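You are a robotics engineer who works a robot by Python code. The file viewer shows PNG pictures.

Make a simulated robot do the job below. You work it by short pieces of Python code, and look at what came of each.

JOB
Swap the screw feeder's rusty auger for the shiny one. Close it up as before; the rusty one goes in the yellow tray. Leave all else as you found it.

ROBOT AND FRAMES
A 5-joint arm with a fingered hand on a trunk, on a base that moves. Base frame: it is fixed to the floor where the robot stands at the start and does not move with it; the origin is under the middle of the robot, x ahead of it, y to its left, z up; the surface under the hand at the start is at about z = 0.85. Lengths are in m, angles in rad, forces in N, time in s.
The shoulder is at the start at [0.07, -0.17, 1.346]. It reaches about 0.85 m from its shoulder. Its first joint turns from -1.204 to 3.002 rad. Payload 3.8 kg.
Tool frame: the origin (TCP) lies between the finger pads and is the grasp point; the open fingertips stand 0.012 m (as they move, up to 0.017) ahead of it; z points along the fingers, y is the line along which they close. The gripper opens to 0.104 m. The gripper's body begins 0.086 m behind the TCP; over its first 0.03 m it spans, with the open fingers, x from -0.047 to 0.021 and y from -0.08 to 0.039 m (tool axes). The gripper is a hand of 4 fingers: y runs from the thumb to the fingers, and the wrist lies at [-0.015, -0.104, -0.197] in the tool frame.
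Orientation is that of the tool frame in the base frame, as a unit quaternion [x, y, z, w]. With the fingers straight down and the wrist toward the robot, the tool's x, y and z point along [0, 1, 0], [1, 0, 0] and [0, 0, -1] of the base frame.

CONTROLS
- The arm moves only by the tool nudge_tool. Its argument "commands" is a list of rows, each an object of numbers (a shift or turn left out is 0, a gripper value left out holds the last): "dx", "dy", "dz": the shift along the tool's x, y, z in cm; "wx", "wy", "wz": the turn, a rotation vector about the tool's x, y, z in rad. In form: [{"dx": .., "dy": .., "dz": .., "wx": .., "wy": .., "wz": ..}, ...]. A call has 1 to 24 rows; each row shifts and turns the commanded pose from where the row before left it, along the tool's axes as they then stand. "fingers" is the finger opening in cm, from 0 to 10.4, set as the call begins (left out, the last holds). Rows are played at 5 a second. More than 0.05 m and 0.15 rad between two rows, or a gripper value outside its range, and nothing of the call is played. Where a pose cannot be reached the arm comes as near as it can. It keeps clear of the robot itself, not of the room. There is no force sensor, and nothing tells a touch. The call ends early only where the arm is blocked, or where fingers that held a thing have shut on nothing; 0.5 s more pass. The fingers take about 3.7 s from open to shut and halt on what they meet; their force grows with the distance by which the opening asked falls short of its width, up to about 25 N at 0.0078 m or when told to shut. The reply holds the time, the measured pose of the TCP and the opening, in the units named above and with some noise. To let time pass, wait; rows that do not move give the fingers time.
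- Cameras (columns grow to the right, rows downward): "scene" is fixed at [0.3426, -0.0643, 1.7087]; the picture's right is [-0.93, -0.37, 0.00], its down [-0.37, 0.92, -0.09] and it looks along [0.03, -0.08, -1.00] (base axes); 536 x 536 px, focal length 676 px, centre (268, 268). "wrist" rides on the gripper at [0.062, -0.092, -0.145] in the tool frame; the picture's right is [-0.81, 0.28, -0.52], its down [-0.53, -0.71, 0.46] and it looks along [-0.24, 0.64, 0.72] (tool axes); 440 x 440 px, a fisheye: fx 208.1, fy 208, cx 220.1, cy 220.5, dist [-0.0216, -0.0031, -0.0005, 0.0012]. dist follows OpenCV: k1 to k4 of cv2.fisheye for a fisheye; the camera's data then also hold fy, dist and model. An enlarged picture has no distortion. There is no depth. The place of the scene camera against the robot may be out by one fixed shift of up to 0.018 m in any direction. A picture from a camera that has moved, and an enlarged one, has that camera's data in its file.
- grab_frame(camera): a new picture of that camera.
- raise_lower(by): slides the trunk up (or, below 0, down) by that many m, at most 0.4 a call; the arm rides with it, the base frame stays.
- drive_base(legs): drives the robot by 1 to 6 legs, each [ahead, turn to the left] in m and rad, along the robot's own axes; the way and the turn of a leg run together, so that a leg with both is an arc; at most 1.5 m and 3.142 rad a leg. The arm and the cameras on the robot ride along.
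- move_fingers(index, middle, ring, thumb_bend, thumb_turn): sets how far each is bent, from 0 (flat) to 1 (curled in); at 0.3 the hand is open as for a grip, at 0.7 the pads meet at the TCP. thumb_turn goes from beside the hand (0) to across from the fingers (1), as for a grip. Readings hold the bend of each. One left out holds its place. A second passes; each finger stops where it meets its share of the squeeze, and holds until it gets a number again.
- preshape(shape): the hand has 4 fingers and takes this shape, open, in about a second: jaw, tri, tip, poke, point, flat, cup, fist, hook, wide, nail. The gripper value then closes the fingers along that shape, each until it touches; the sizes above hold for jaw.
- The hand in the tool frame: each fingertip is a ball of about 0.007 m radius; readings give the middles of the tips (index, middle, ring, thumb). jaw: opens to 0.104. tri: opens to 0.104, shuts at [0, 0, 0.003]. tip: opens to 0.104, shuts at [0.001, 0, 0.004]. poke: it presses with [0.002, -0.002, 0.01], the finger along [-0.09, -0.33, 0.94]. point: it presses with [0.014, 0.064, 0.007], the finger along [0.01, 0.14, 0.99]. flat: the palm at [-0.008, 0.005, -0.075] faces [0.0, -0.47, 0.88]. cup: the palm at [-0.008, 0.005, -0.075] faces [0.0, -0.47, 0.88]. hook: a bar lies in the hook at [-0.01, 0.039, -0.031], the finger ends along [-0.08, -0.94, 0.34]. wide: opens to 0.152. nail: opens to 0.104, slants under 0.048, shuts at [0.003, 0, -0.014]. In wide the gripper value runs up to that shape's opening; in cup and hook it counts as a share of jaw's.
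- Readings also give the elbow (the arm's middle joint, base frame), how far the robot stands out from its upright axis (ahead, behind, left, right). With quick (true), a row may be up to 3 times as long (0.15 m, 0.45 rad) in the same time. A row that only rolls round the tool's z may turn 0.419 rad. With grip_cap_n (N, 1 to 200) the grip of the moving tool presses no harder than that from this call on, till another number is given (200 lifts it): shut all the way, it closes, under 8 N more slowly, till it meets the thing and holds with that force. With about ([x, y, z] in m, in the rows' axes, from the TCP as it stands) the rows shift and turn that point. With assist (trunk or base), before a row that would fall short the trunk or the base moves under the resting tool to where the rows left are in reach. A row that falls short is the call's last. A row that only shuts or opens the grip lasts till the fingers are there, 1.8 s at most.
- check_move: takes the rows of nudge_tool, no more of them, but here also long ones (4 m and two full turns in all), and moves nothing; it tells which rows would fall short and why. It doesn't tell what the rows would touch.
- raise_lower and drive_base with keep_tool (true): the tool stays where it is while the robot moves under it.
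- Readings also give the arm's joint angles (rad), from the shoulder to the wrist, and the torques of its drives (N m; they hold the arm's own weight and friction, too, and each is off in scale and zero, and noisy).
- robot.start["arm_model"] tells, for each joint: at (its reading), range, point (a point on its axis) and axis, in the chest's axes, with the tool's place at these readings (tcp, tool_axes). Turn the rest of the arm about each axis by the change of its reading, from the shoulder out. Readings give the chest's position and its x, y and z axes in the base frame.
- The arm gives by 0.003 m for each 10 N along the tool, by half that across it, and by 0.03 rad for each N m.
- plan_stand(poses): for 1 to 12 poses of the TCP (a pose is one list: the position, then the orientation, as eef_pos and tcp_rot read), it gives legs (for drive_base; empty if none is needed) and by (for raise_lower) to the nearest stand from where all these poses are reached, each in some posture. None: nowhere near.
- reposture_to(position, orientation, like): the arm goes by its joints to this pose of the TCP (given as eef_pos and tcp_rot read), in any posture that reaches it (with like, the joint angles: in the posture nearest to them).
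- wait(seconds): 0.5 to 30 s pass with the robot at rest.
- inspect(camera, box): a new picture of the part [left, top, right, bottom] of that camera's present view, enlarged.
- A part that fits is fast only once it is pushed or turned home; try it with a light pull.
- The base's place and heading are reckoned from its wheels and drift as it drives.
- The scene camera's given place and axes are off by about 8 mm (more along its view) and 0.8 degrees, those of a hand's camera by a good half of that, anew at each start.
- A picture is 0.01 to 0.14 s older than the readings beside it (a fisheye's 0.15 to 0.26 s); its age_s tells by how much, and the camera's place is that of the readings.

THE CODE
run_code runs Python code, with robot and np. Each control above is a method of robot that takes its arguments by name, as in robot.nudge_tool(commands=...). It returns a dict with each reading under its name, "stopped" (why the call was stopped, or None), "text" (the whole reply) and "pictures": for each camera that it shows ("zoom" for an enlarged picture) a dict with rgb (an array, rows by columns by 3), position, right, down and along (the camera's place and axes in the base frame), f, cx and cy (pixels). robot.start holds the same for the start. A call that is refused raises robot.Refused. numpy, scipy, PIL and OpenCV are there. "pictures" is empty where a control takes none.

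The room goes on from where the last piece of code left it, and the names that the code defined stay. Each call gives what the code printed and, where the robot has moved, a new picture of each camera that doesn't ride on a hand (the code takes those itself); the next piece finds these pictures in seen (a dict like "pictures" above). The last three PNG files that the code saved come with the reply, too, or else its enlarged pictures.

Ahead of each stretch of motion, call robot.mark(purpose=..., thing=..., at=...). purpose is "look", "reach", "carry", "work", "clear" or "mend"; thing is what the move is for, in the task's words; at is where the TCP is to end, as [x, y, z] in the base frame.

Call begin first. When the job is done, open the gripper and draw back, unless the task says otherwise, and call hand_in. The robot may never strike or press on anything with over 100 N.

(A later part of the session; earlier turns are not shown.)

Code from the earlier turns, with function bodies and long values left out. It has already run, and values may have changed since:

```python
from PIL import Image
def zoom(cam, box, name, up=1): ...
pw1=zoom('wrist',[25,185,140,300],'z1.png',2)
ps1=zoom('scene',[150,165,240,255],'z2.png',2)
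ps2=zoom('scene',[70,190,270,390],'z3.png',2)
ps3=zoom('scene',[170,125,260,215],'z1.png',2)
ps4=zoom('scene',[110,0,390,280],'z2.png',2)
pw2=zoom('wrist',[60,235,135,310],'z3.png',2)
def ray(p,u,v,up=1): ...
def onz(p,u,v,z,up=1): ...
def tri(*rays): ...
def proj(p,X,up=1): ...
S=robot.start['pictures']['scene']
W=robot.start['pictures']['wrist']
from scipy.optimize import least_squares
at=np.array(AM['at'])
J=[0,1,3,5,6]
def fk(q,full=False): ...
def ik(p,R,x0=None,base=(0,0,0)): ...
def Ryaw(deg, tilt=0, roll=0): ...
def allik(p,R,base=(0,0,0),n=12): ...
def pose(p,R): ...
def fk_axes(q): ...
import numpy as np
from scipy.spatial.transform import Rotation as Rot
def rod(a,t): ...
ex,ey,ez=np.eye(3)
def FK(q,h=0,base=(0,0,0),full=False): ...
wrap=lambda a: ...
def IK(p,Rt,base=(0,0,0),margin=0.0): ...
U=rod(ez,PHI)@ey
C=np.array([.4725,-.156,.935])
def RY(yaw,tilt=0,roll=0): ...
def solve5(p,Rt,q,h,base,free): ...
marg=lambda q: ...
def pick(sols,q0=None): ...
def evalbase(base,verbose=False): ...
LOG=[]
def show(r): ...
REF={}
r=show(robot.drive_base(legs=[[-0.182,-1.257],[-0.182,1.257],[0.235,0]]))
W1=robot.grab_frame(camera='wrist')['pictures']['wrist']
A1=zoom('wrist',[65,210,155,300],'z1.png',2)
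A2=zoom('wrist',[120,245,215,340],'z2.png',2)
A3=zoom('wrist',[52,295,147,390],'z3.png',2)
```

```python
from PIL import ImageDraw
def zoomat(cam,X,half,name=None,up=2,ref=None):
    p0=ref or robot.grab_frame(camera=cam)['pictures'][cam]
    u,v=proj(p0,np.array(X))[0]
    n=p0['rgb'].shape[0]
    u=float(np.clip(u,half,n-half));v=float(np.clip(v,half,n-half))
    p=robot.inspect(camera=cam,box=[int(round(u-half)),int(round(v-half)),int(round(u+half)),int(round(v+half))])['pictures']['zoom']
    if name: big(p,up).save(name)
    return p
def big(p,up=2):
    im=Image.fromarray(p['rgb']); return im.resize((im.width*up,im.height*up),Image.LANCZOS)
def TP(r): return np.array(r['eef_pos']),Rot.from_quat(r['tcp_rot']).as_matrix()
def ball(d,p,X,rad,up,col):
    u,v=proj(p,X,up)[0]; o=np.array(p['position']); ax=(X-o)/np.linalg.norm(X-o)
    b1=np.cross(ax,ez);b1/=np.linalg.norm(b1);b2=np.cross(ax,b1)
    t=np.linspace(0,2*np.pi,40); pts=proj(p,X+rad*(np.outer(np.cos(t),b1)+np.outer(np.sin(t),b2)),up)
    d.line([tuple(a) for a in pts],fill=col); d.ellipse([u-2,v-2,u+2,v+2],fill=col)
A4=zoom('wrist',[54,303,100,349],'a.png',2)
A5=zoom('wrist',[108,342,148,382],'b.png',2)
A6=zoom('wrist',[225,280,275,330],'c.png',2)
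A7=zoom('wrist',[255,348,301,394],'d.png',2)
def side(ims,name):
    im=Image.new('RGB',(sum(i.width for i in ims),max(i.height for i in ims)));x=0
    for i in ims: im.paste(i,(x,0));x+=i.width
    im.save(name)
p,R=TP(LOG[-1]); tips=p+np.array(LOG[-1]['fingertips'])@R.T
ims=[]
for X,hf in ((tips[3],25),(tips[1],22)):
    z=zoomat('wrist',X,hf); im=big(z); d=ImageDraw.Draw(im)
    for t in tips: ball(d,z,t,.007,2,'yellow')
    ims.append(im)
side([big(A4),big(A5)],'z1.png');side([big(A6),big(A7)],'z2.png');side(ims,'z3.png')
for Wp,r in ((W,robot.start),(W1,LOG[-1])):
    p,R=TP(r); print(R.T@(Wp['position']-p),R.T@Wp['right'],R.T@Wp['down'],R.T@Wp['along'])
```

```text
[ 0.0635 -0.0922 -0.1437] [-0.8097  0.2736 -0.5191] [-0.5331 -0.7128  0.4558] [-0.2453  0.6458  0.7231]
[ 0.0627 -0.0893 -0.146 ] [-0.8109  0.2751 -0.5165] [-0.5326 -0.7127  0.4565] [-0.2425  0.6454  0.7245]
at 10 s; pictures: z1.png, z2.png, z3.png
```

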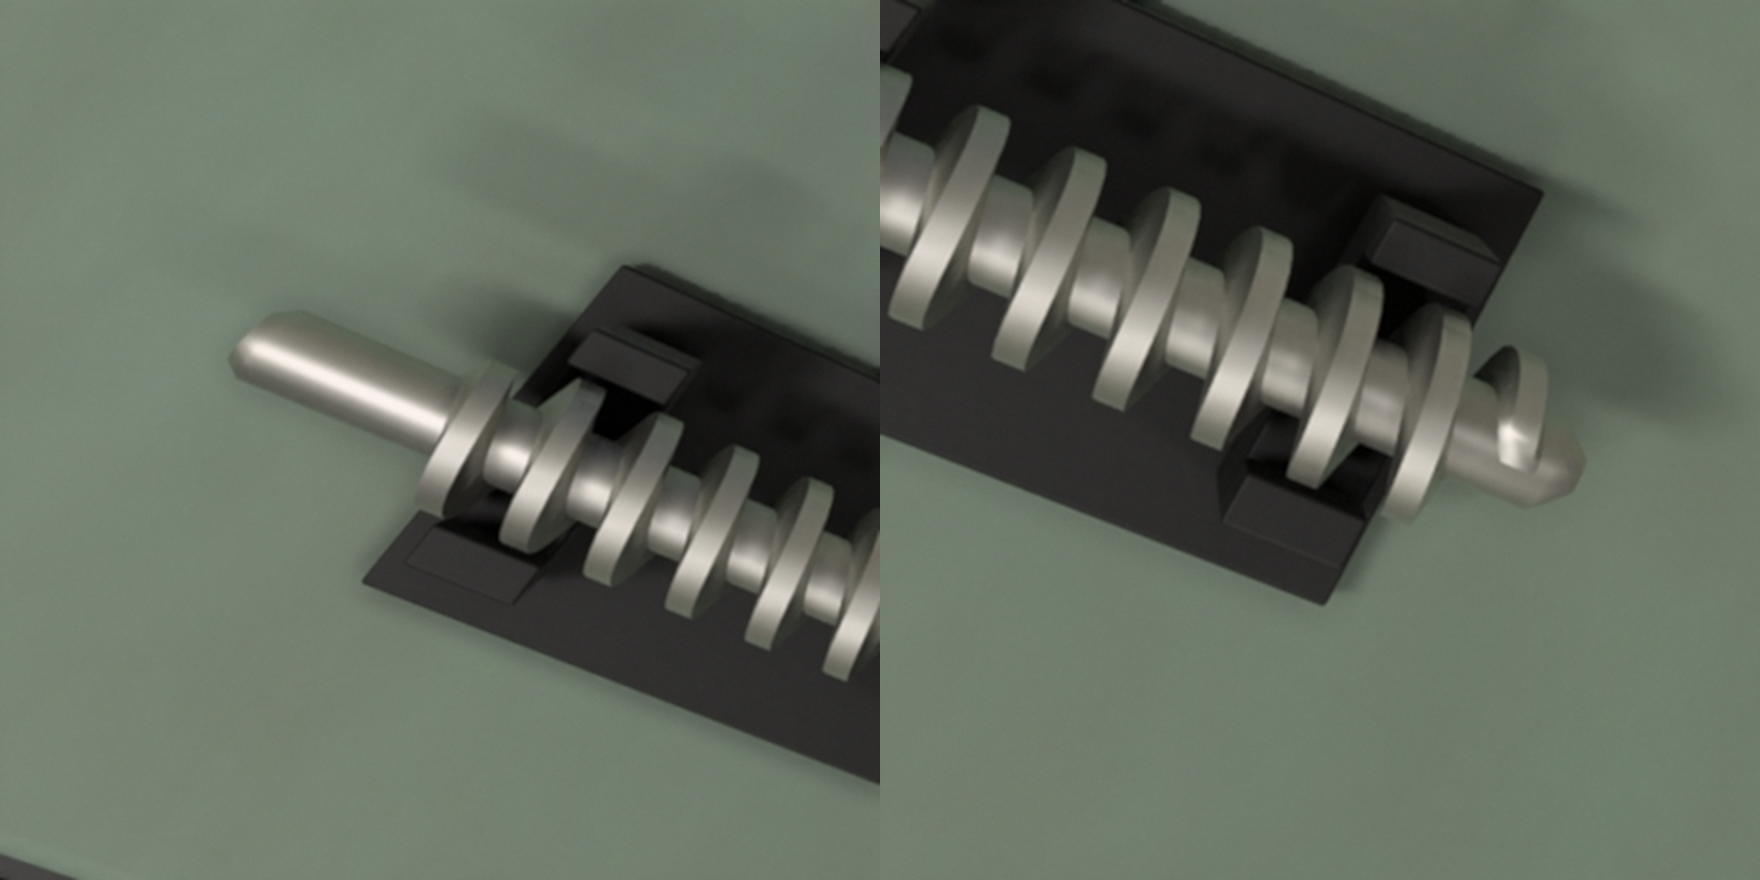

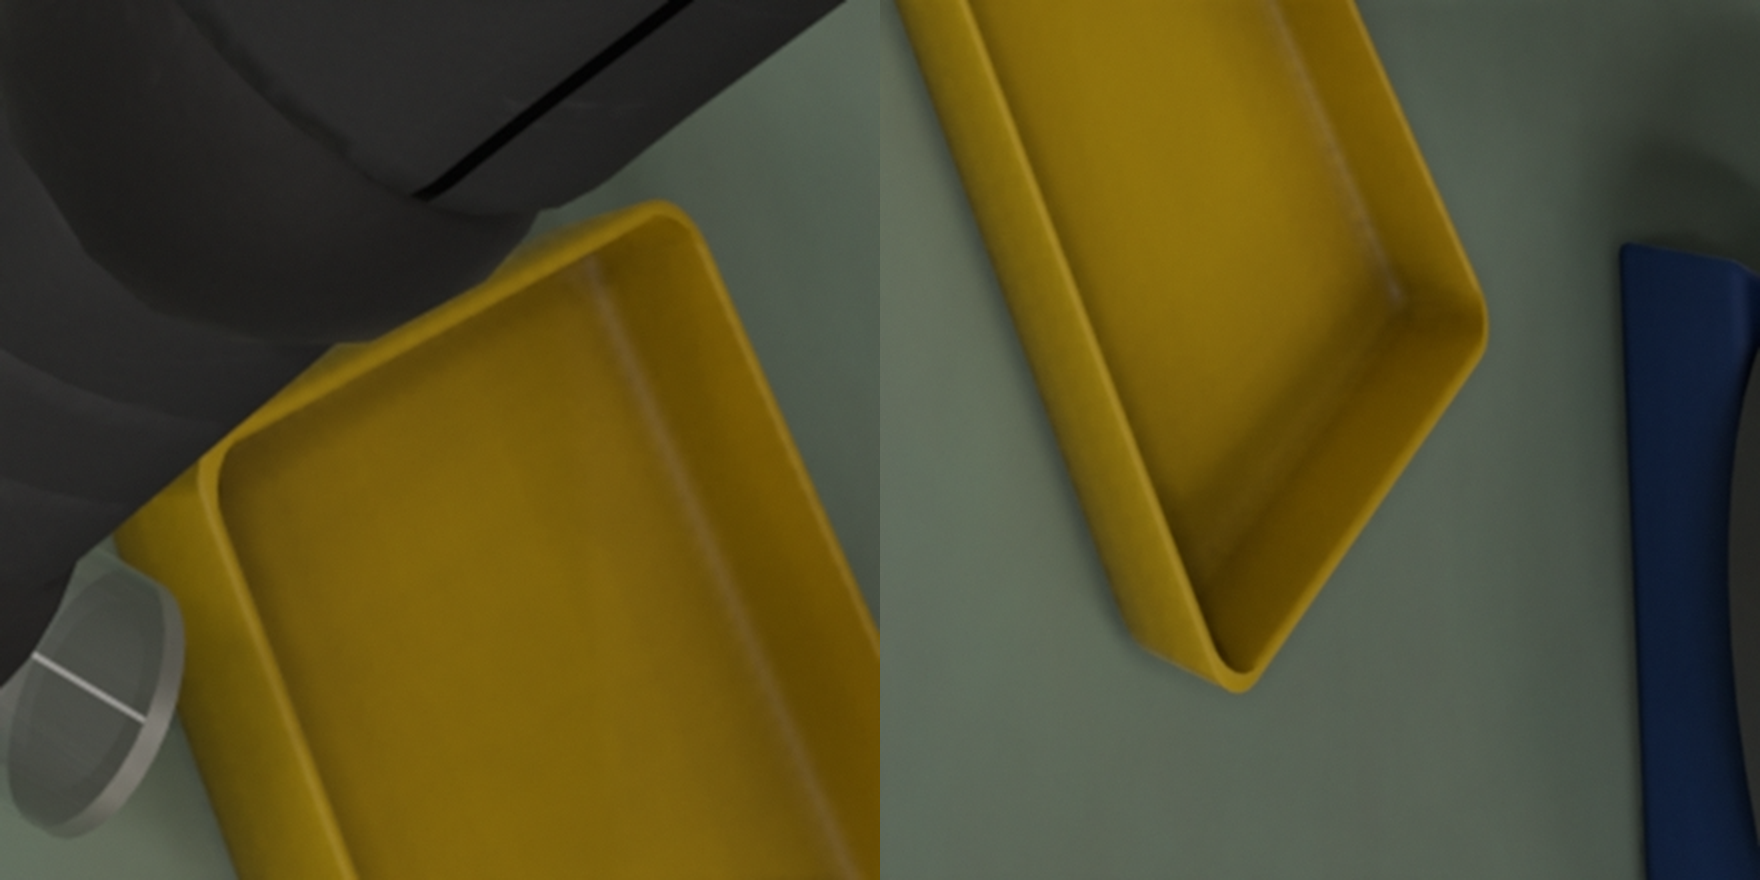

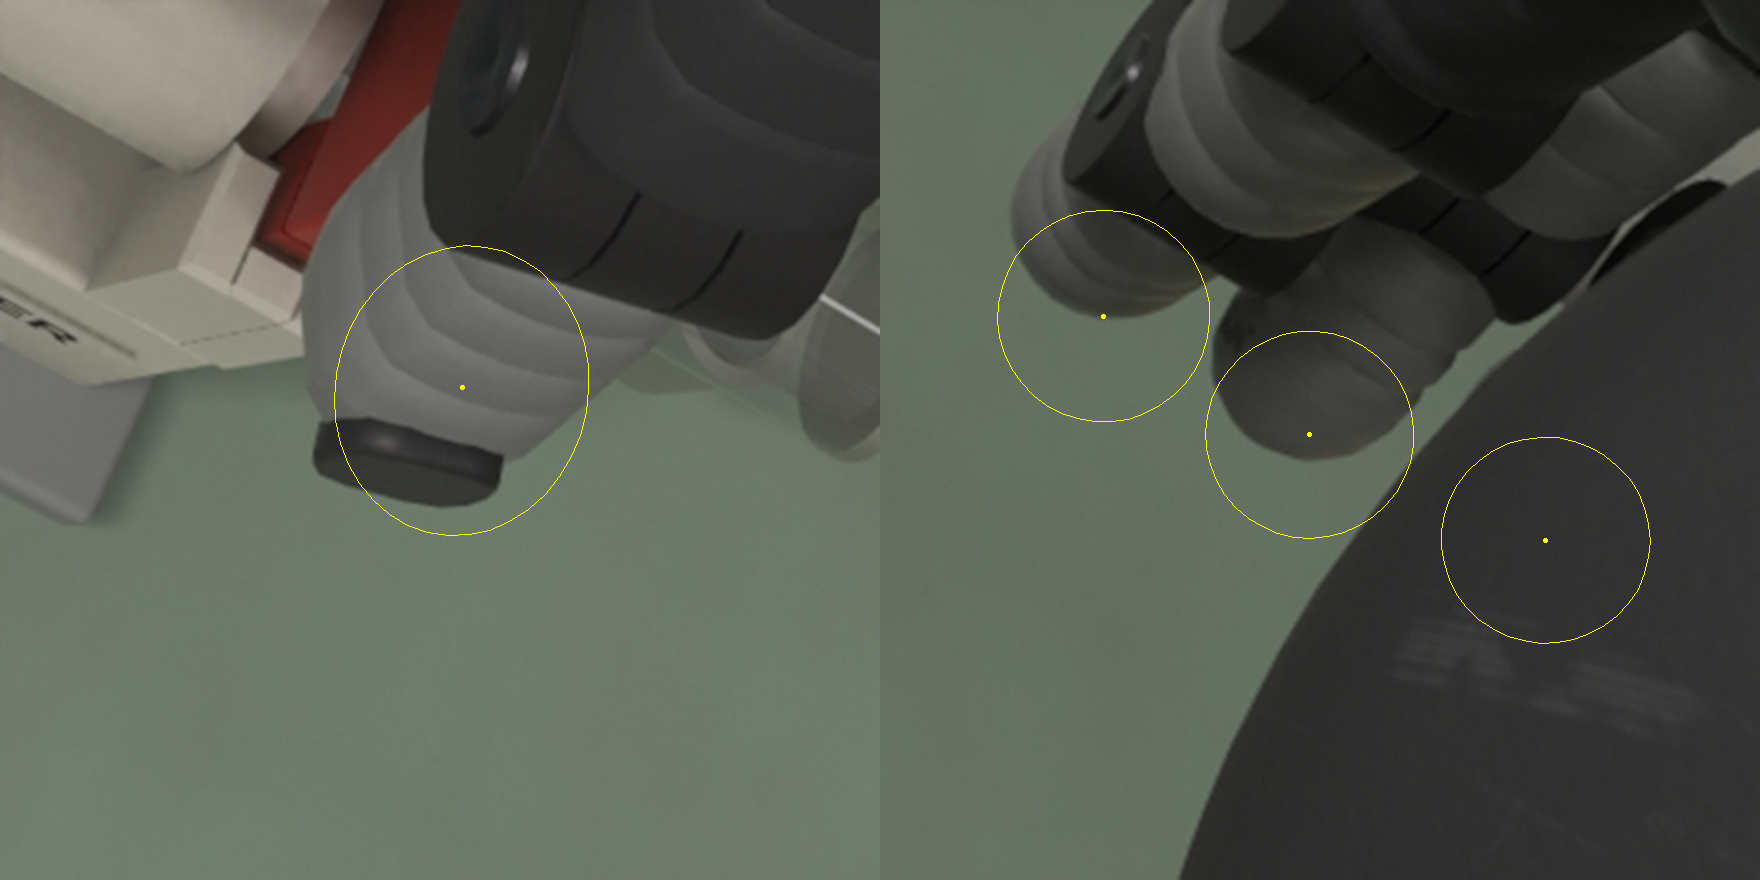

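```python
big(REF['motor']).save('z1.png');big(REF['shiny1']).save('z2.png');big(REF['shiny2']).save('z3.png')
TIPZ=[zoomat('wrist',tips[3],25),zoomat('wrist',tips[1],22)]
REF['tray']=robot.inspect(camera='scene',box=[150,0,280,130])['pictures']['zoom']
REF['hand1']=robot.inspect(camera='scene',box=[55,130,145,220])['pictures']['zoom']
```

```text
at 10 s; pictures: z1.png, z2.png, z3.png
```

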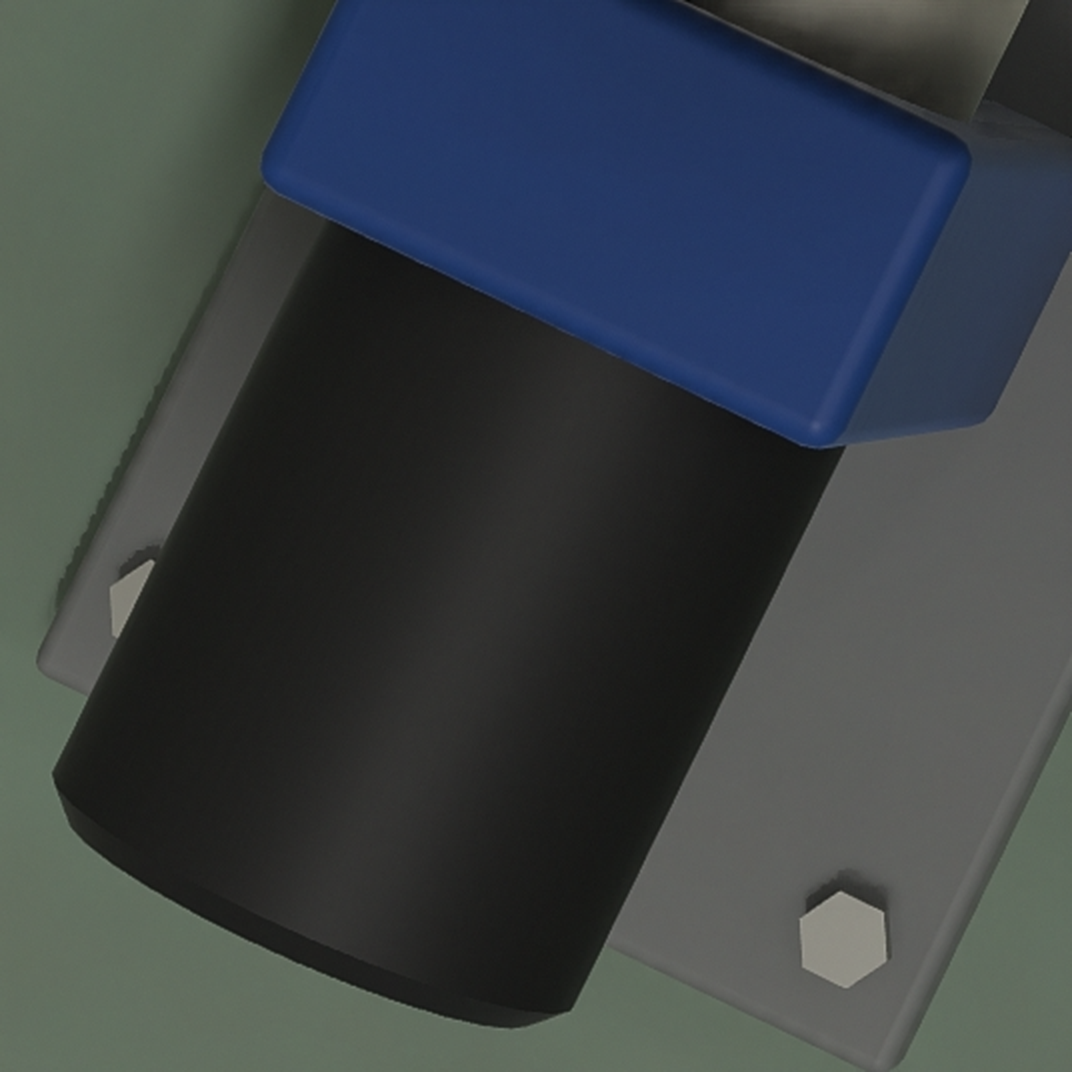

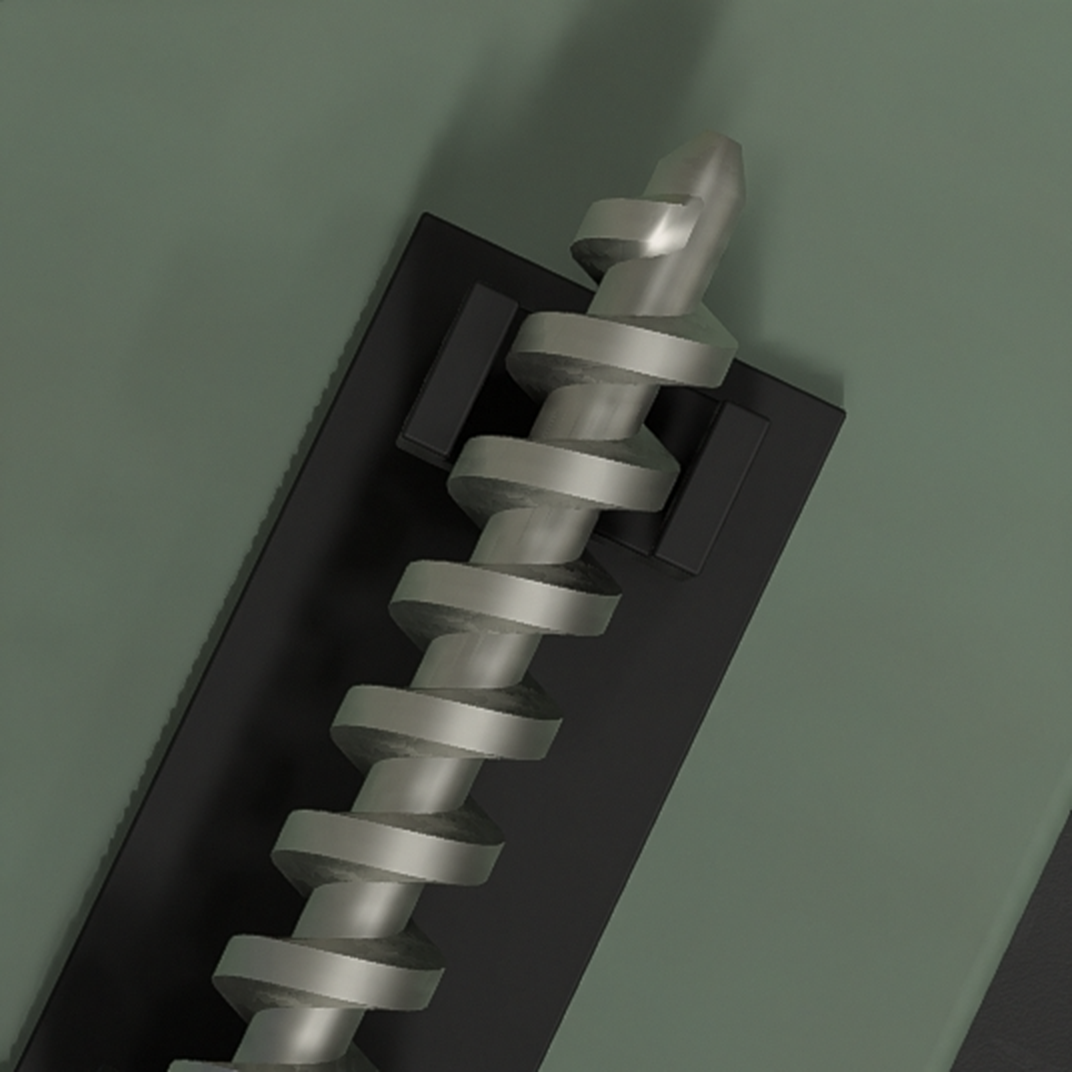

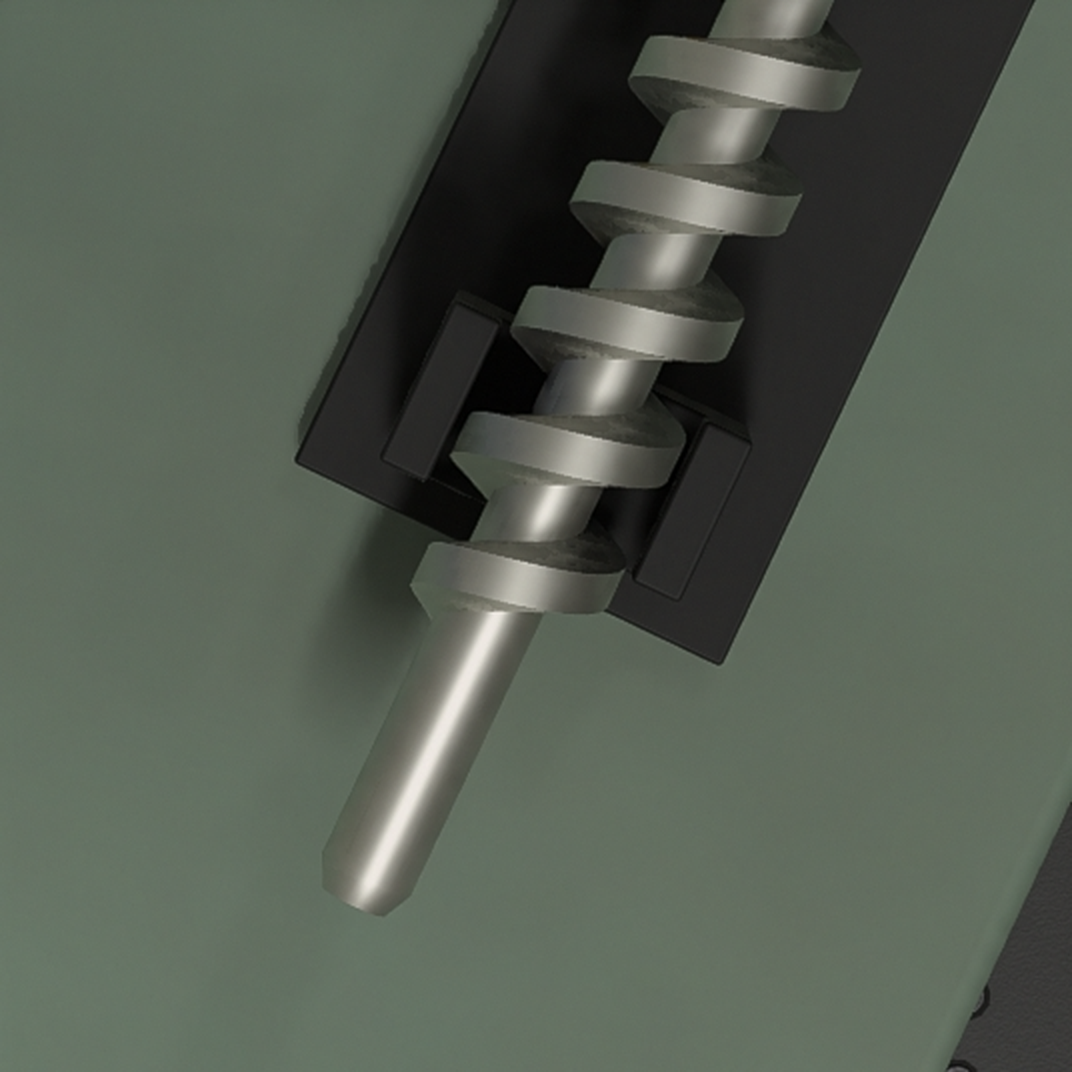

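```python
MC=np.array([0.062,-0.0915,-0.145])
MR=np.array([[-0.8103,0.2745,-0.5178],[-0.5328,-0.7133,0.4553],[-0.2443,0.6448,0.7243]]).T  # columns: right, down, along in tool axes
uu,_,vv=np.linalg.svd(MR);MR=uu@vv
def camR(p): 
    M=np.stack([p['right'],p['down'],p['along']],1); u,_,v=np.linalg.svd(M); return u@v
def cdir(p,u,v,up=2):
    o,d=ray(p,u,v,up); M=np.stack([p['right'],p['down'],p['along']],1); d=np.linalg.solve(M,d); return d/np.linalg.norm(d)
BASE=np.array([-0.038,0.2084,-0.0088])
def q_of(r): return np.array(r['joint angles'])[J]
def best_pose(rs,pics,base):
    Ps=[];Rs=[]
    for r in rs:
        p,R=TP(r);Ps.append(p);Rs.append(R)
        p,R=FK(q_of(r),np.round(1.4877-r['trunk travel left (down, up)'][1],4),base);Ps.append(p);Rs.append(R)
    for w in pics:
        R=camR(w)@MR.T;Ps.append(w['position']-R@MC);Rs.append(R)
    return np.mean(Ps,0),Rot.from_matrix(Rs).mean().as_matrix()
VIEW={'w0':best_pose([robot.start],[W],(0,0,0)),'w1':best_pose([LOG[-1]],[W1],BASE)}
OBS=[]
def ob(view,p,off=0,up=2,sig=3,**pts):
    for n,(u,v) in pts.items():
        d=cdir(p,u-off,v,up); s=max(np.linalg.norm(cdir(p,u-off+sig,v,up)-d),np.linalg.norm(cdir(p,u-off,v+sig,up)-d))
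        OBS.append((view,n,d,s))
# scene
ob('s',ps1,redNB=(703,569),redNF=(723,518),redFB=(133,299),redFF=(159,251),plateNF=(1053,663),postNFo=(860,553),postNFi=(724,490),postNBo=(767,741),postNBi=(634,678),postFBo=(91,421),postFFo=(185,233),postFFi=(318,296))
ob('s',ps2,bolt2=(645,602),blueFF=(266,512),hop=(430,348.5))
ob('s',REF['motor'],bolt1=(843.5,939),blueNB=(820,440),blueNF=(962,155),blueFB=(268,176),plateNB=(891,1070))
ob('s',REF['shiny1'],restFF=(425,213),restNF=(845,411),stip=(722,137),chNF1=(770,420),chFF1=(478,283),chNF2=(697,574),chFF2=(404,435))
ob('s',REF['shiny2'],restFB=(296,461),restNB=(722,664),shank=(362,905),chNB2=(681,598),chFB2=(384,458),chNB1=(751,443),chFB1=(456,303))
ob('s',ps3,rtip=(524,428),spout=(577,362))
ob('s',ps4,sig=4,tray1=(347,411),tray2=(1001,160))
ob('w0',pw1,redNB=(267,400),redNF=(293,414),redFB=(560,205),redFF=(580,214),plateNF=(424,659),postNFo=(357,530),postNFi=(424,472),postFFi=(592,330),postFFo=(641,298))
ob('w0',pw2,sig=4,rtip=(617,383),spout=(668,436))
ob('w0',W,up=2.5,sig=4,tray1=(395,697),tray2=(541,1026),tray3=(666,944),tray4=(552,657),bolt2=(40,593))
ob('w1',A1,bolt1=(222.5,487),bolt2=(588,682),blueNB=(486,443),blueNF=(616,519),blueFB=(668,239),blueFF=(779,307),plateNB=(146,501))
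ob('w1',A2,bolt2=(97.5,435.5),plateNF=(514,711),redFB=(811,261),redFF=(829,271),postNBo=(567,567),postNBi=(599,499))
ob('w1',A4,restFB=(624,265),restNB=(363,581),shank=(233,361),chNB2=(406,563),chNB1=(514,603),chFB2=(594,331),chFB1=(690,373))
ob('w1',A5,off=880,restFF=(1543,192),restNF=(1324,604),stip=(1580,474),chNF2=(1223,522),chNF1=(1340,566),chFF2=(1391,215),chFF1=(1500,263))
ob('w1',A6,sig=8,tray1=(212,462),tray4=(672,211))
ob('w1',A7,off=880,sig=6,tray2=(1240,683),tray3=(1484,328))
ob('w1',W1,sig=2,hop=(337,528))
ZERO=np.zeros(3)
TIPOBS=[(np.array([-0.0005,-0.0589,0.0022]),cdir(TIPZ[0],440,345),.002),(np.array([0.0063,0.0579,0.0036]),cdir(TIPZ[1],1118-880,212),.001),(np.array([-0.0105,0.0593,0.0034]),cdir(TIPZ[1],1320-880,353),.001)]
LEVEL=[['bolt1','bolt2'],['blueNB','blueNF','blueFB','blueFF'],['restFF','restNF','restFB','restNB'],['plateNF','plateNB'],['redNB','redNF','redFB','redFF'],['postNFo','postNFi','postNBo','postNBi','postFFo','postFFi','postFBo'],['tray1','tray2','tray3','tray4'],['chNF1','chFF1','chNF2','chFF2','chNB1','chNB2','chFB1','chFB2']]
rv=lambda v: Rot.from_rotvec(v).as_matrix()
def BA(verbose=True):
    global PTS,CAM,MCc,MRc,HAND
    names=sorted({o[1] for o in OBS}); views=list(VIEW)
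    def cams(x):
        c={'s':(S['position']+x[:3],rv(x[3:6])@camR(S))}; hand={}
        mc=MC+x[6:9]; mr=rv(x[9:12])@MR
        for i,v in enumerate(views):
            d=x[15+6*i:21+6*i]; p,R=VIEW[v]; p=p+d[:3]; R=rv(d[3:])@R
            if v=='w0': Rz=rod(ez,x[14]); p=Rz@p+[x[12],x[13],0]; R=Rz@R
            c[v]=(p+R@mc,R@mr); hand[v]=(p,R)
        return c,mc,mr,hand
    n0=15+6*len(views)
    sg=np.r_[[.012]*3,[.015]*3,[.004]*3,[.007]*3,.01,.01,.02,([.0006]*3+[.001]*3)*len(views)]
    c,_,_,_=cams(np.zeros(n0)); X0=[]
    for n in names:
        rs=[(c[v][0],c[v][1]@d) for v,m,d,s in OBS if m==n]
        X0.append(tri(*rs)[0] if len({v for v,m,d,s in OBS if m==n})>1 else rs[0][0]+rs[0][1]*(0.94-rs[0][0][2])/rs[0][1][2])
    idx={n:i for i,n in enumerate(names)}
    oi=np.array([idx[o[1]] for o in OBS]); od=np.array([o[2] for o in OBS]); os_=np.array([o[3] for o in OBS])
    def f(x,det=False):
        c,mc,mr,_=cams(x); X=x[n0:].reshape(-1,3)
        Cc=np.array([c[o[0]][0] for o in OBS]); Rc=np.array([c[o[0]][1] for o in OBS])
        D=np.einsum('nji,nj->ni',Rc,X[oi]-Cc); L=np.linalg.norm(D,axis=1); e=D/L[:,None]-od
        if det: return np.linalg.norm(e,axis=1)*L
        r=[(e/np.hypot(os_,.00015/L)[:,None]).ravel(),x[:n0]/sg]
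        for t,d,s in TIPOBS:
            D=mr.T@(t-mc); r.append((D-d*np.linalg.norm(D))/s)
        for g in LEVEL:
            z=np.array([X[idx[n],2] for n in g if n in idx]); r.append((z-z.mean())/.0003)
        return np.concatenate(r)
    r=least_squares(f,np.r_[np.zeros(n0),np.ravel(X0)],loss='soft_l1',f_scale=2,x_scale=.001)
    x=r.x; CAM,MCc,MRc,HAND=cams(x); PTS=dict(zip(names,x[n0:].reshape(-1,3)))
    sd=np.sqrt(np.diag(np.linalg.pinv(r.jac.T@r.jac)))
    print('scene',x[:6],'\nmount',x[6:12],'+-',sd[6:12],'\nodo',x[12:15],'cost',r.cost)
    e=f(x,True); print('rms mm',1e3*np.sqrt((e**2).mean()),[(OBS[i][0],OBS[i][1],round(e[i]*1e3,1)) for i in np.argsort(-e)[:6]])
    for i,v in enumerate(views): print(v,x[15+6*i:21+6*i]*1e3)
    if verbose:
        for n in names: print(n,PTS[n],sd[n0+3*idx[n]:n0+3*idx[n]+3])
BA()
```

```text
scene [ 0.0083  0.0086  0.0091  0.0088  0.0124 -0.0005] 
mount [-0.0027  0.0002  0.0049 -0.0017  0.0006 -0.0005] +- [0.0015 0.0021 0.0024 0.0057 0.0055 0.0059] 
odo [0.0009 0.0058 0.0099] cost 15.068254430144963
rms mm 0.5600751623448692 [('w0', 'tray1', np.float64(3.5)), ('w0', 'tray3', np.float64(1.7)), ('w0', 'tray2', np.float64(1.4)), ('w0', 'tray4', np.float64(1.2)), ('w1', 'shank', np.float64(1.2)), ('w0', 'postFFi', np.float64(0.9))]
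w0 [ 0.0036  0.0201  0.0646 -0.0111 -0.0628 -0.0075]
w1 [-0.0231 -0.0404 -0.0861  0.0359 -0.0212  0.0139]
blueFB [0.5148 0.0009 0.959 ] [0.0037 0.0016 0.0065]
blueFF [ 0.5128 -0.0289  0.959 ] [0.0037 0.0016 0.0065]
blueNB [0.4573 0.0046 0.959 ] [0.003  0.0016 0.0065]
blueNF [ 0.4551 -0.025   0.959 ] [0.003  0.0016 0.0065]
bolt1 [0.4494 0.0605 0.8549] [0.0033 0.0022 0.0086]
bolt2 [ 0.4431 -0.0393  0.8549] [0.0032 0.0021 0.0086]
chFB1 [ 0.3542 -0.0169  0.8745] [0.0026 0.0021 0.0078]
chFB2 [0.3552 0.0008 0.8745] [0.0026 0.0021 0.0078]
chFF1 [ 0.3484 -0.1084  0.8745] [0.0026 0.0029 0.0078]
chFF2 [ 0.3496 -0.0905  0.8745] [0.0026 0.0027 0.0078]
chNB1 [ 0.3203 -0.0148  0.8745] [0.0027 0.0022 0.0078]
chNB2 [0.3212 0.0028 0.8745] [0.0027 0.0022 0.0078]
chNF1 [ 0.3144 -0.1064  0.8745] [0.0027 0.0029 0.0078]
chNF2 [ 0.3155 -0.0887  0.8745] [0.0027 0.0027 0.0078]
hop [ 0.4831 -0.0721  1.0174] [0.0034 0.0018 0.0074]
plateNB [0.44  0.072 0.851] [0.0032 0.0023 0.0077]
plateNF [ 0.426  -0.1596  0.851 ] [0.003  0.0035 0.0076]
postFBo [ 0.5141 -0.136   0.9405] [0.0036 0.0028 0.0059]
postFFi [ 0.4983 -0.1555  0.9405] [0.0035 0.003  0.0059]
postFFo [ 0.5127 -0.1566  0.9404] [0.0037 0.0031 0.0059]
postNBi [ 0.4556 -0.1323  0.9405] [0.0029 0.0027 0.0059]
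postNBo [ 0.4413 -0.1314  0.9405] [0.0028 0.0027 0.0059]
postNFi [ 0.4544 -0.1526  0.9405] [0.0029 0.003  0.0059]
postNFo [ 0.4398 -0.1519  0.9404] [0.0028 0.003  0.0059]
redFB [ 0.5061 -0.1438  0.9818] [0.0034 0.0027 0.0051]
redFF [ 0.5057 -0.1486  0.9819] [0.0034 0.0028 0.0051]
redNB [ 0.448  -0.1401  0.9818] [0.0028 0.0027 0.0051]
redNF [ 0.4479 -0.145   0.9819] [0.0028 0.0028 0.0051]
restFB [0.364  0.0064 0.8472] [0.0027 0.0022 0.0085]
restFF [ 0.3563 -0.1151  0.8472] [0.0027 0.0031 0.0085]
restNB [0.3136 0.0095 0.8472] [0.0028 0.0023 0.0085]
restNF [ 0.306  -0.112   0.8472] [0.0028 0.0031 0.0085]
rtip [ 0.4734 -0.2063  0.9245] [0.0033 0.0039 0.007 ]
shank [0.3399 0.0422 0.8889] [0.0027 0.0023 0.0093]
spout [ 0.4725 -0.2166  0.9138] [0.0034 0.0042 0.0076]
stip [ 0.3303 -0.1318  0.8798] [0.0026 0.0032 0.0079]
tray1 [ 0.5226 -0.2721  0.8768] [0.0043 0.0053 0.0076]
tray2 [ 0.3524 -0.434   0.8768] [0.0034 0.0085 0.0076]
tray3 [ 0.4287 -0.5148  0.8768] [0.0041 0.0108 0.0076]
tray4 [ 0.6001 -0.3535  0.8768] [0.006  0.0073 0.0076]
at 10 s; pictures: none, as the robot has not moved
```

```python
PHI=np.radians(-3.5); U=rod(ez,PHI)@ey; V=rod(ez,PHI)@ex
QC=at[J].copy(); HC=1.4357
def rows_for(qs,q0=None):
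    p,R=FK(QC if q0 is None else q0); rows=[]
    for q in qs:
        p2,R2=FK(q); d=R.T@(p2-p)*100; w=Rot.from_matrix(R.T@R2).as_rotvec()
        rows.append(dict(zip(('dx','dy','dz','wx','wy','wz'),map(float,np.r_[d,w])))); p,R=p2,R2
    return rows
def ease(n): 
    t=np.arange(1,n+1)/n; return t if n<3 else 0.4*t+0.6*(3*t**2-2*t**3)
def jpath(q1,q0=None,step=.02,astep=.07):
    q0=QC if q0 is None else q0
    P=[FK(q0+(q1-q0)*t) for t in np.linspace(0,1,11)]
    L=sum(np.linalg.norm(a[0]-b[0]) for a,b in zip(P,P[1:])); A=sum(Rot.from_matrix(a[1].T@b[1]).magnitude() for a,b in zip(P,P[1:]))
    n=int(min(24,max(1,np.ceil(max(L/step,A/astep)))))
    return [q0+(q1-q0)*t for t in ease(n)]
def play(qs,**kw):
    global QC
    rows=rows_for(qs)
    c=robot.check_move(commands=rows)['text']
    if not c.startswith('every row'): raise RuntimeError(c)
    r=show(robot.nudge_tool(commands=rows,**kw)); QC=np.array(qs[-1])
    print('  cmd',FK(QC,HC,BASE)[0],'dq',q_of(r)-QC,'\n  tips',r['fingertips'],'bend',r['bend'])
    return r
def trunk(by):
    global HC
    r=show(robot.raise_lower(by=float(by))); HC+=by
    print('  cmd',FK(QC,HC,BASE)[0],'dq',q_of(r)-QC,'h',HC,r['trunk travel left (down, up)'])
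    return r
CL=np.mean([PTS[n] for n in ('redNB','redNF','redFB','redFF')],0)
robot.mark(purpose='reach',thing='red retaining clip of the screw feeder',at=list(map(float,CL-[0,0,.005])))
r=show(robot.preshape(shape='tip')); print(r['fingertips'],r['bend'])
t=np.array(r['fingertips']); 
yaw=-np.degrees(np.arctan2(t[0,0]-t[3,0],.073)); mid=np.array([(t[0,0]+t[3,0])/2,0,0])
q,h=pick(IK(CL-RY(yaw)@mid,RY(yaw),BASE),QC); print(yaw,q,h,FK(q,HC,BASE)[0])
r=play(jpath(q),fingers=8.0)
```

```text
stopped: None | t 11.1 pos [0.4689, -0.094, 1.1188] rot [0.71, 0.704, 0.0, 0.0] gap 0.1033
  q [-0.923, 2.506, 0.0, 2.026, 0.0, -0.456, 2.506] tau [19.44, 4.81, 0.09, -1.55, -0.03, -0.33, 0.08] chest [-0.037, 0.2085, 1.436] odo [-0.038, 0.2087, -0.009]
[[0.001, 0.0578, 0.0028], [-0.0091, -0.0027, -0.0416], [-0.0247, -0.0067, -0.0499], [-0.0005, -0.0589, 0.0022]] [0.31, 0.9, 0.92, 0.3, 0.97]
-1.177144885982063 [-0.9746  2.4044  1.8941 -0.3885  2.4636] 1.3184638355999423 [ 0.4769 -0.1446  1.0991]
stopped: None | t 12.4 pos [0.4793, -0.1449, 1.0993] rot [0.735, 0.678, 0.0, -0.001] gap 0.083
  q [-0.974, 2.409, 0.0, 1.888, 0.0, -0.38, 2.468] tau [18.61, 5.61, -0.05, -1.59, 0.01, -0.38, 0.08] chest [-0.0372, 0.2088, 1.436] odo [-0.038, 0.2087, -0.009]
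  cmd [ 0.4769 -0.1446  1.0991] dq [ 0.0006  0.0046 -0.0061  0.0085  0.0044] 
  tips [[0.0003, 0.0467, 0.0036], [-0.0098, -0.0043, -0.047], [-0.0242, -0.0068, -0.055], [0.0008, -0.0479, 0.0043]] bend [0.39, 0.93, 0.95, 0.37, 0.99]
at 12 s; pictures: scene
```

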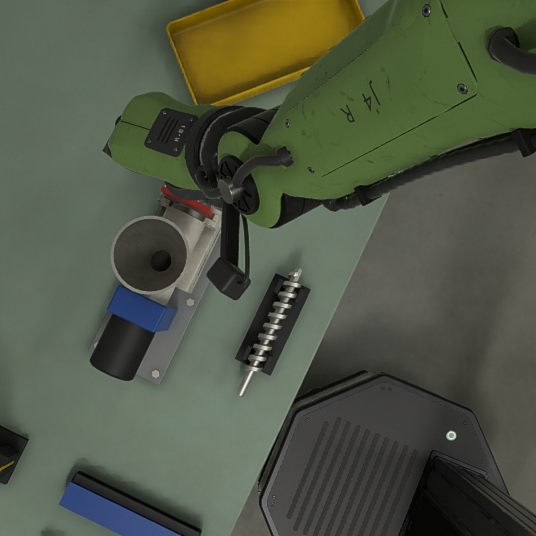

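```python
def calp(p,view):
    """picture p with the calibrated pose of that view"""
    o,R=CAM[view] if isinstance(view,str) else view
    d=dict(p); d.update(position=o,right=R[:,0],down=R[:,1],along=R[:,2]); return d
FR={}
def newview(name):
    w=robot.grab_frame(camera='wrist')['pictures']['wrist']
    VIEW[name]=best_pose([LOG[-1]],[w],BASE); p,R=VIEW[name]; HAND[name]=(p,R)
    CAM[name]=(p+R@MCc,R@MRc); FR[name]=w
    print(name,p,'fk',FK(q_of(LOG[-1]),HC,BASE)[0],'cam',w['position']-camR(w)@MR.T@MC)
    return w
def wz(view,X,half): return zoomat('wrist',X,half,ref=calp(FR[view],view))
def sz(X,half=45): return zoomat('scene',X,half,ref=calp(S,'s'))
def marks(p,view,names=None,up=2,draw=True):
    im=big(p,up); d=ImageDraw.Draw(im); c=calp(p,view); out={}
    for n in (names or PTS):
        u,v=proj(c,PTS[n],up)[0]
        if 0<u<im.width and 0<v<im.height:
            out[n]=(int(round(u)),int(round(v)))
            if draw: d.ellipse([u-1.5,v-1.5,u+1.5,v+1.5],fill='cyan'); d.text((u+8,v+6),n,fill='cyan')
    print(out); return im
w=newview('w2')
B1=wz('w2',CL-[0,0,.03],38); B2=wz('w2',(PTS['blueNB']+PTS['bolt2'])/2,48); B3=wz('w2',PTS['chFF1'],22)
marks(B1,'w2').save('z1.png'); side([marks(B2,'w2'),marks(B3,'w2')],'z2.png'); big(w).save('z3.png')
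```

```text
w2 [ 0.4796 -0.1441  1.0999] fk [ 0.4788 -0.1444  1.1001] cam [ 0.4808 -0.1428  1.1003]
{'plateNF': (278, 816), 'postFBo': (510, 159), 'postFFi': (583, 294), 'postFFo': (619, 216), 'postNBi': (337, 512), 'postNBo': (287, 614), 'postNFi': (462, 569), 'postNFo': (418, 673), 'redFB': (629, 149), 'redFF': (658, 165), 'redNB': (452, 546), 'redNF': (487, 560), 'rtip': (768, 571), 'spout': (792, 604)}
{'blueFB': (655, 85), 'blueFF': (751, 135), 'blueNB': (493, 246), 'blueNF': (609, 299), 'bolt1': (330, 298), 'bolt2': (642, 428), 'chFB1': (324, 726), 'chFB2': (247, 704), 'chFF1': (672, 831), 'chFF2': (609, 811), 'chNB2': (95, 880), 'hop': (871, 209), 'plateNB': (265, 314), 'restFB': (288, 655), 'restFF': (709, 788)}
{'chFF1': (515, 357), 'chFF2': (397, 321), 'chNF1': (343, 669), 'chNF2': (211, 637), 'restFF': (585, 276), 'restNF': (356, 696), 'stip': (600, 555)}
at 12 s; pictures: z1.png, z2.png, z3.png
```

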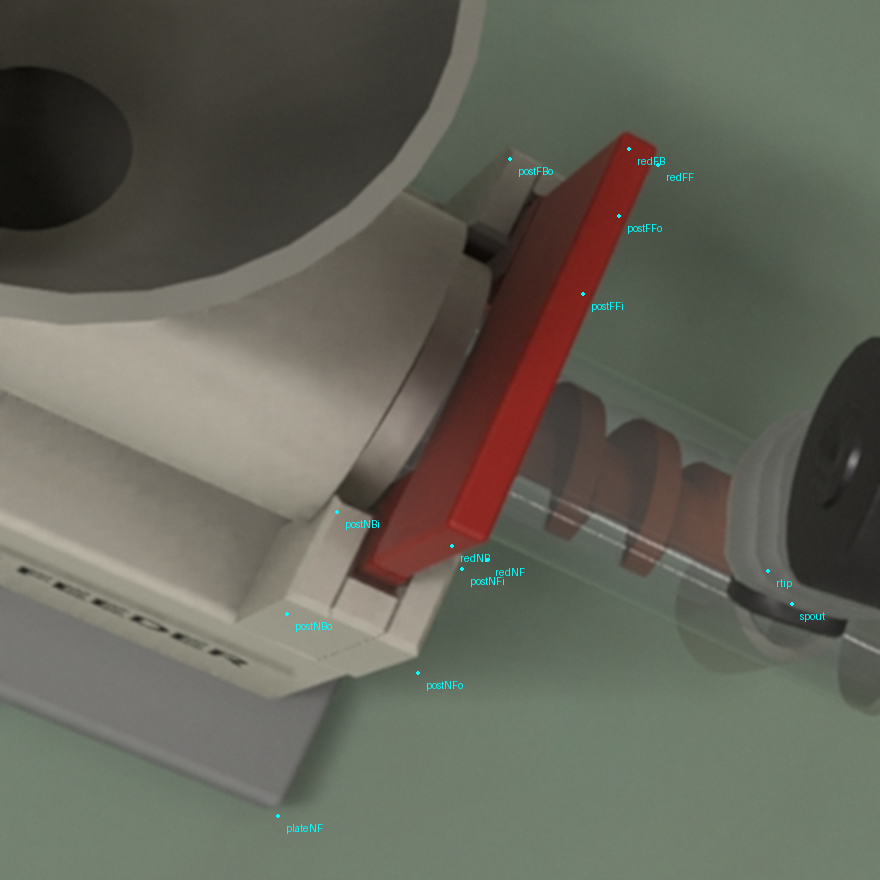

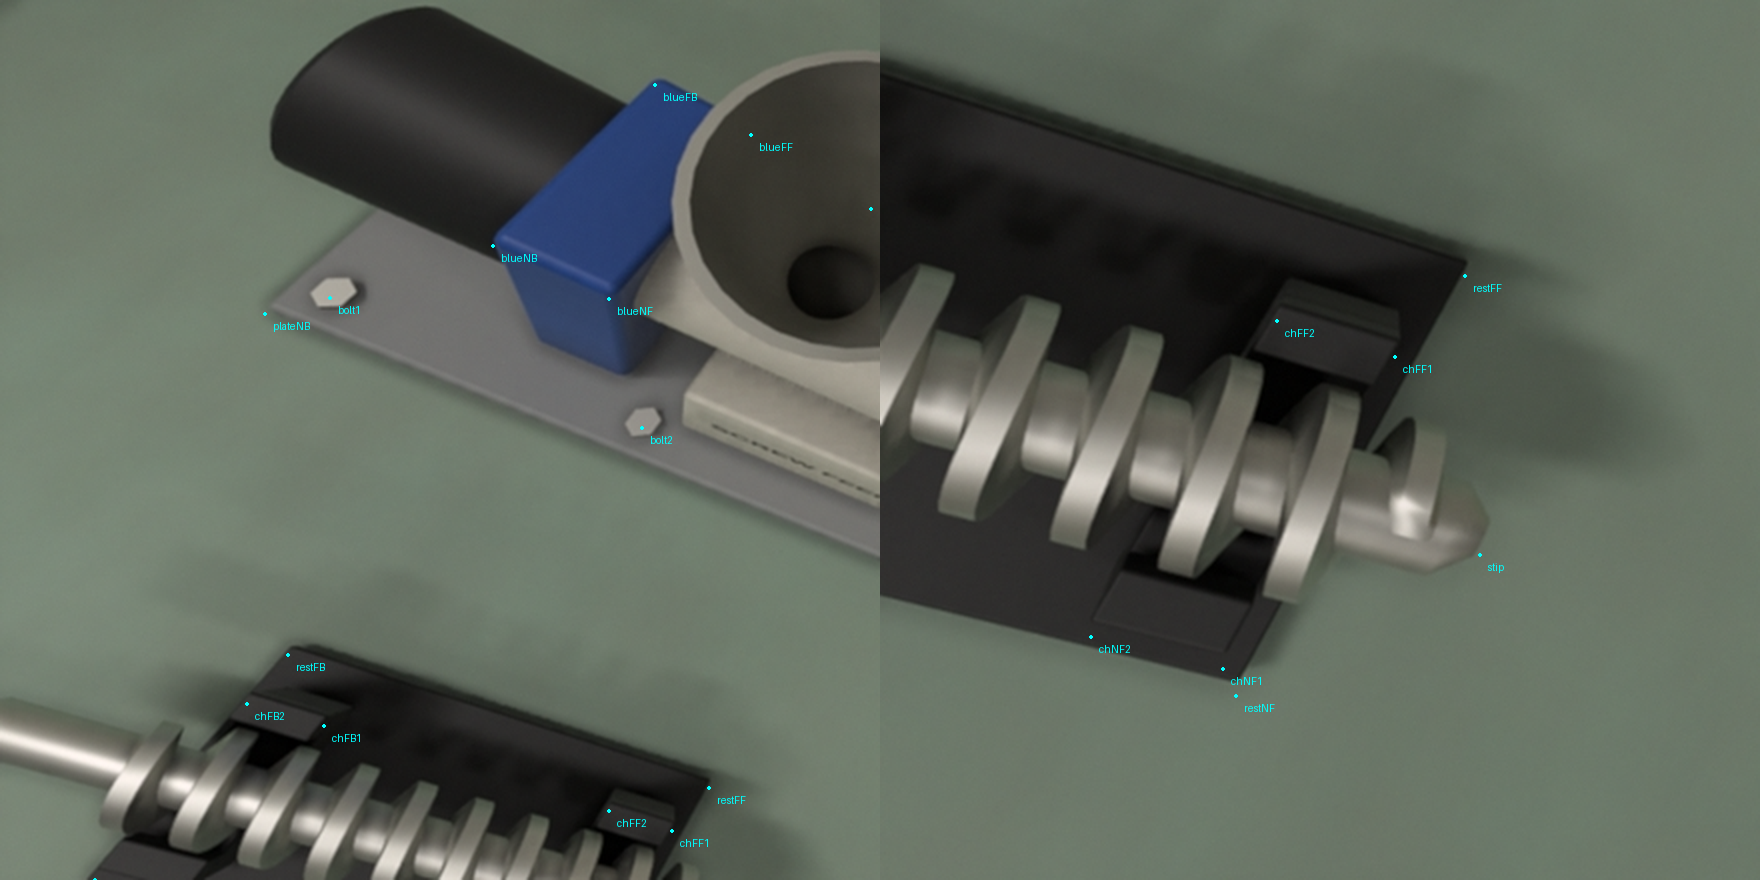

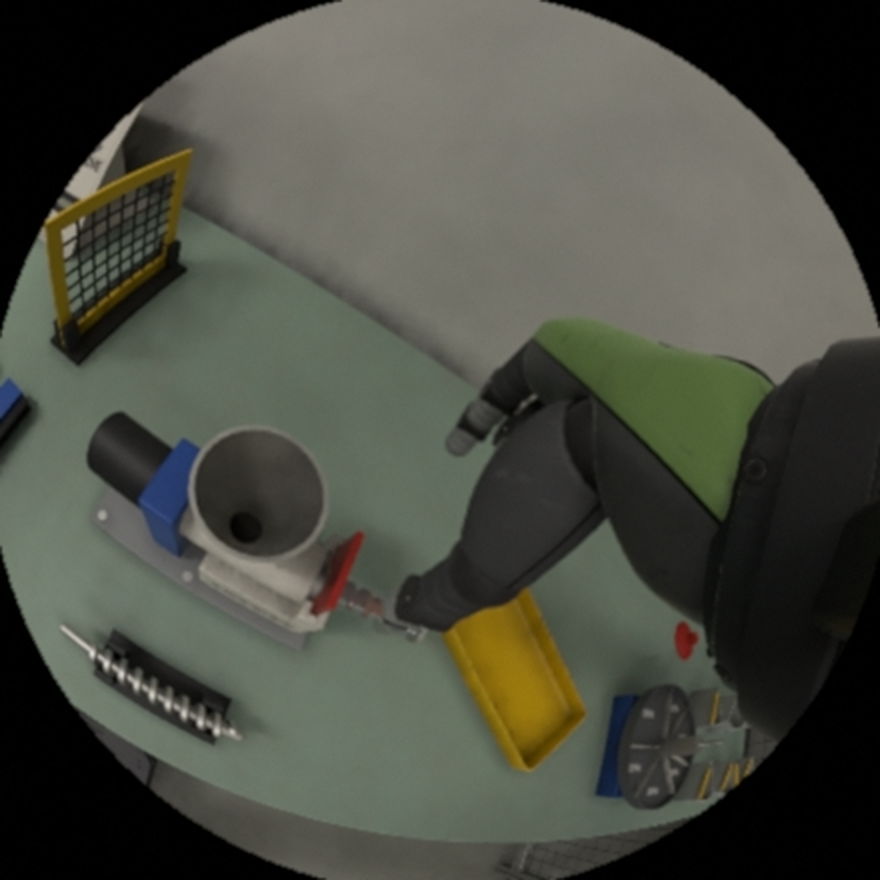

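```python
ob('w2',B1,plateNF=(276,804),postFBo=(511,148),postNBi=(335,496),postNBo=(285,596),postNFo=(418,654),redFB=(625,132),redFF=(655,147),redNB=(451,524),redNF=(485,540))
ob('w2',B2,blueFB=(657,79),blueNB=(497,237),blueNF=(612,289),bolt1=(334,292.5),bolt2=(643.5,422),plateNB=(268,307),restFB=(292,647),chFB2=(250,694),chFB1=(326,716))
ob('w2',B3,off=880,restFF=(1467,261),restNF=(1238,682),chFF1=(1398,340),chFF2=(1281,305),chNF1=(1225,652),chNF2=(1093,620),stip=(1483,538))
BA(False)
r=trunk(-0.085)
w=newview('w3')
C1=wz('w3',CL-[0,0,.025],55); C2=wz('w3',(PTS['blueNB']+PTS['bolt2'])/2,42); C3=wz('w3',PTS['chFF1'],18)
marks(C1,'w3').save('z1.png'); side([marks(C2,'w3'),marks(C3,'w3')],'z2.png'); big(w).save('z3.png')
print(r['fingertips'],r['finger_gap'])
```

```text
scene [0.0114 0.0091 0.007  0.0079 0.0141 0.0032] 
mount [-0.0037  0.0002  0.0056 -0.0033  0.0017 -0.0044] +- [0.0015 0.0021 0.0024 0.0056 0.0049 0.0059] 
odo [0.0029 0.0074 0.0092] cost 20.84842120658879
rms mm 0.5090507508570118 [('w0', 'tray1', np.float64(3.5)), ('w0', 'tray2', np.float64(1.7)), ('w0', 'tray3', np.float64(1.6)), ('w1', 'shank', np.float64(1.3)), ('w0', 'tray4', np.float64(1.0)), ('w0', 'postFFi', np.float64(0.9))]
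w0 [ 0.0104  0.0249  0.1047 -0.0285  0.019  -0.0213]
w1 [ 0.741   0.2861 -0.0491 -0.0648 -0.1392  0.1918]
w2 [-0.8013 -0.337  -0.0722  0.1444 -0.0052 -0.0786]
stopped: None | t 13.9 pos [0.48, -0.1446, 1.0159] rot [0.735, 0.678, 0.0, -0.001] gap 0.0834
  q [-0.974, 2.41, 0.0, 1.887, 0.0, -0.38, 2.468] tau [18.53, 4.64, 0.0, -1.56, -0.04, -0.41, 0.07] chest [-0.0373, 0.208, 1.3501] odo [-0.038, 0.2087, -0.009]
  cmd [ 0.4769 -0.1446  1.0141] dq [ 0.0006  0.0056 -0.0071  0.0085  0.0044] h 1.3507 [-0.803, 0.137]
w3 [ 0.4803 -0.144   1.0154] fk [ 0.4793 -0.1446  1.0153] cam [ 0.4815 -0.1428  1.0149]
{'plateNF': (236, 788), 'postFBo': (458, 181), 'postFFi': (528, 303), 'postFFo': (554, 235), 'postNBi': (319, 492), 'postNBo': (278, 586), 'postNFi': (435, 547), 'postNFo': (400, 643), 'redFB': (593, 149), 'redFF': (619, 164), 'redNB': (459, 508), 'redNF': (492, 522), 'rtip': (691, 561), 'spout': (705, 594), 'tray1': (849, 485)}
{'blueFF': (830, 46), 'blueNB': (413, 178), 'blueNF': (605, 273), 'bolt1': (181, 305), 'bolt2': (661, 512), 'plateNB': (74, 326), 'restFB': (91, 856)}
{'chFF1': (497, 363), 'chFF2': (317, 311), 'chNF1': (226, 874), 'chNF2': (14, 833), 'restFF': (600, 225), 'stip': (628, 674)}
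[[0.0011, 0.047, 0.0035], [-0.0098, -0.0043, -0.047], [-0.0242, -0.0068, -0.055], [0.0008, -0.0479, 0.0043]] 0.0834
at 14 s; pictures: scene, z1.png, z2.png, z3.png
```

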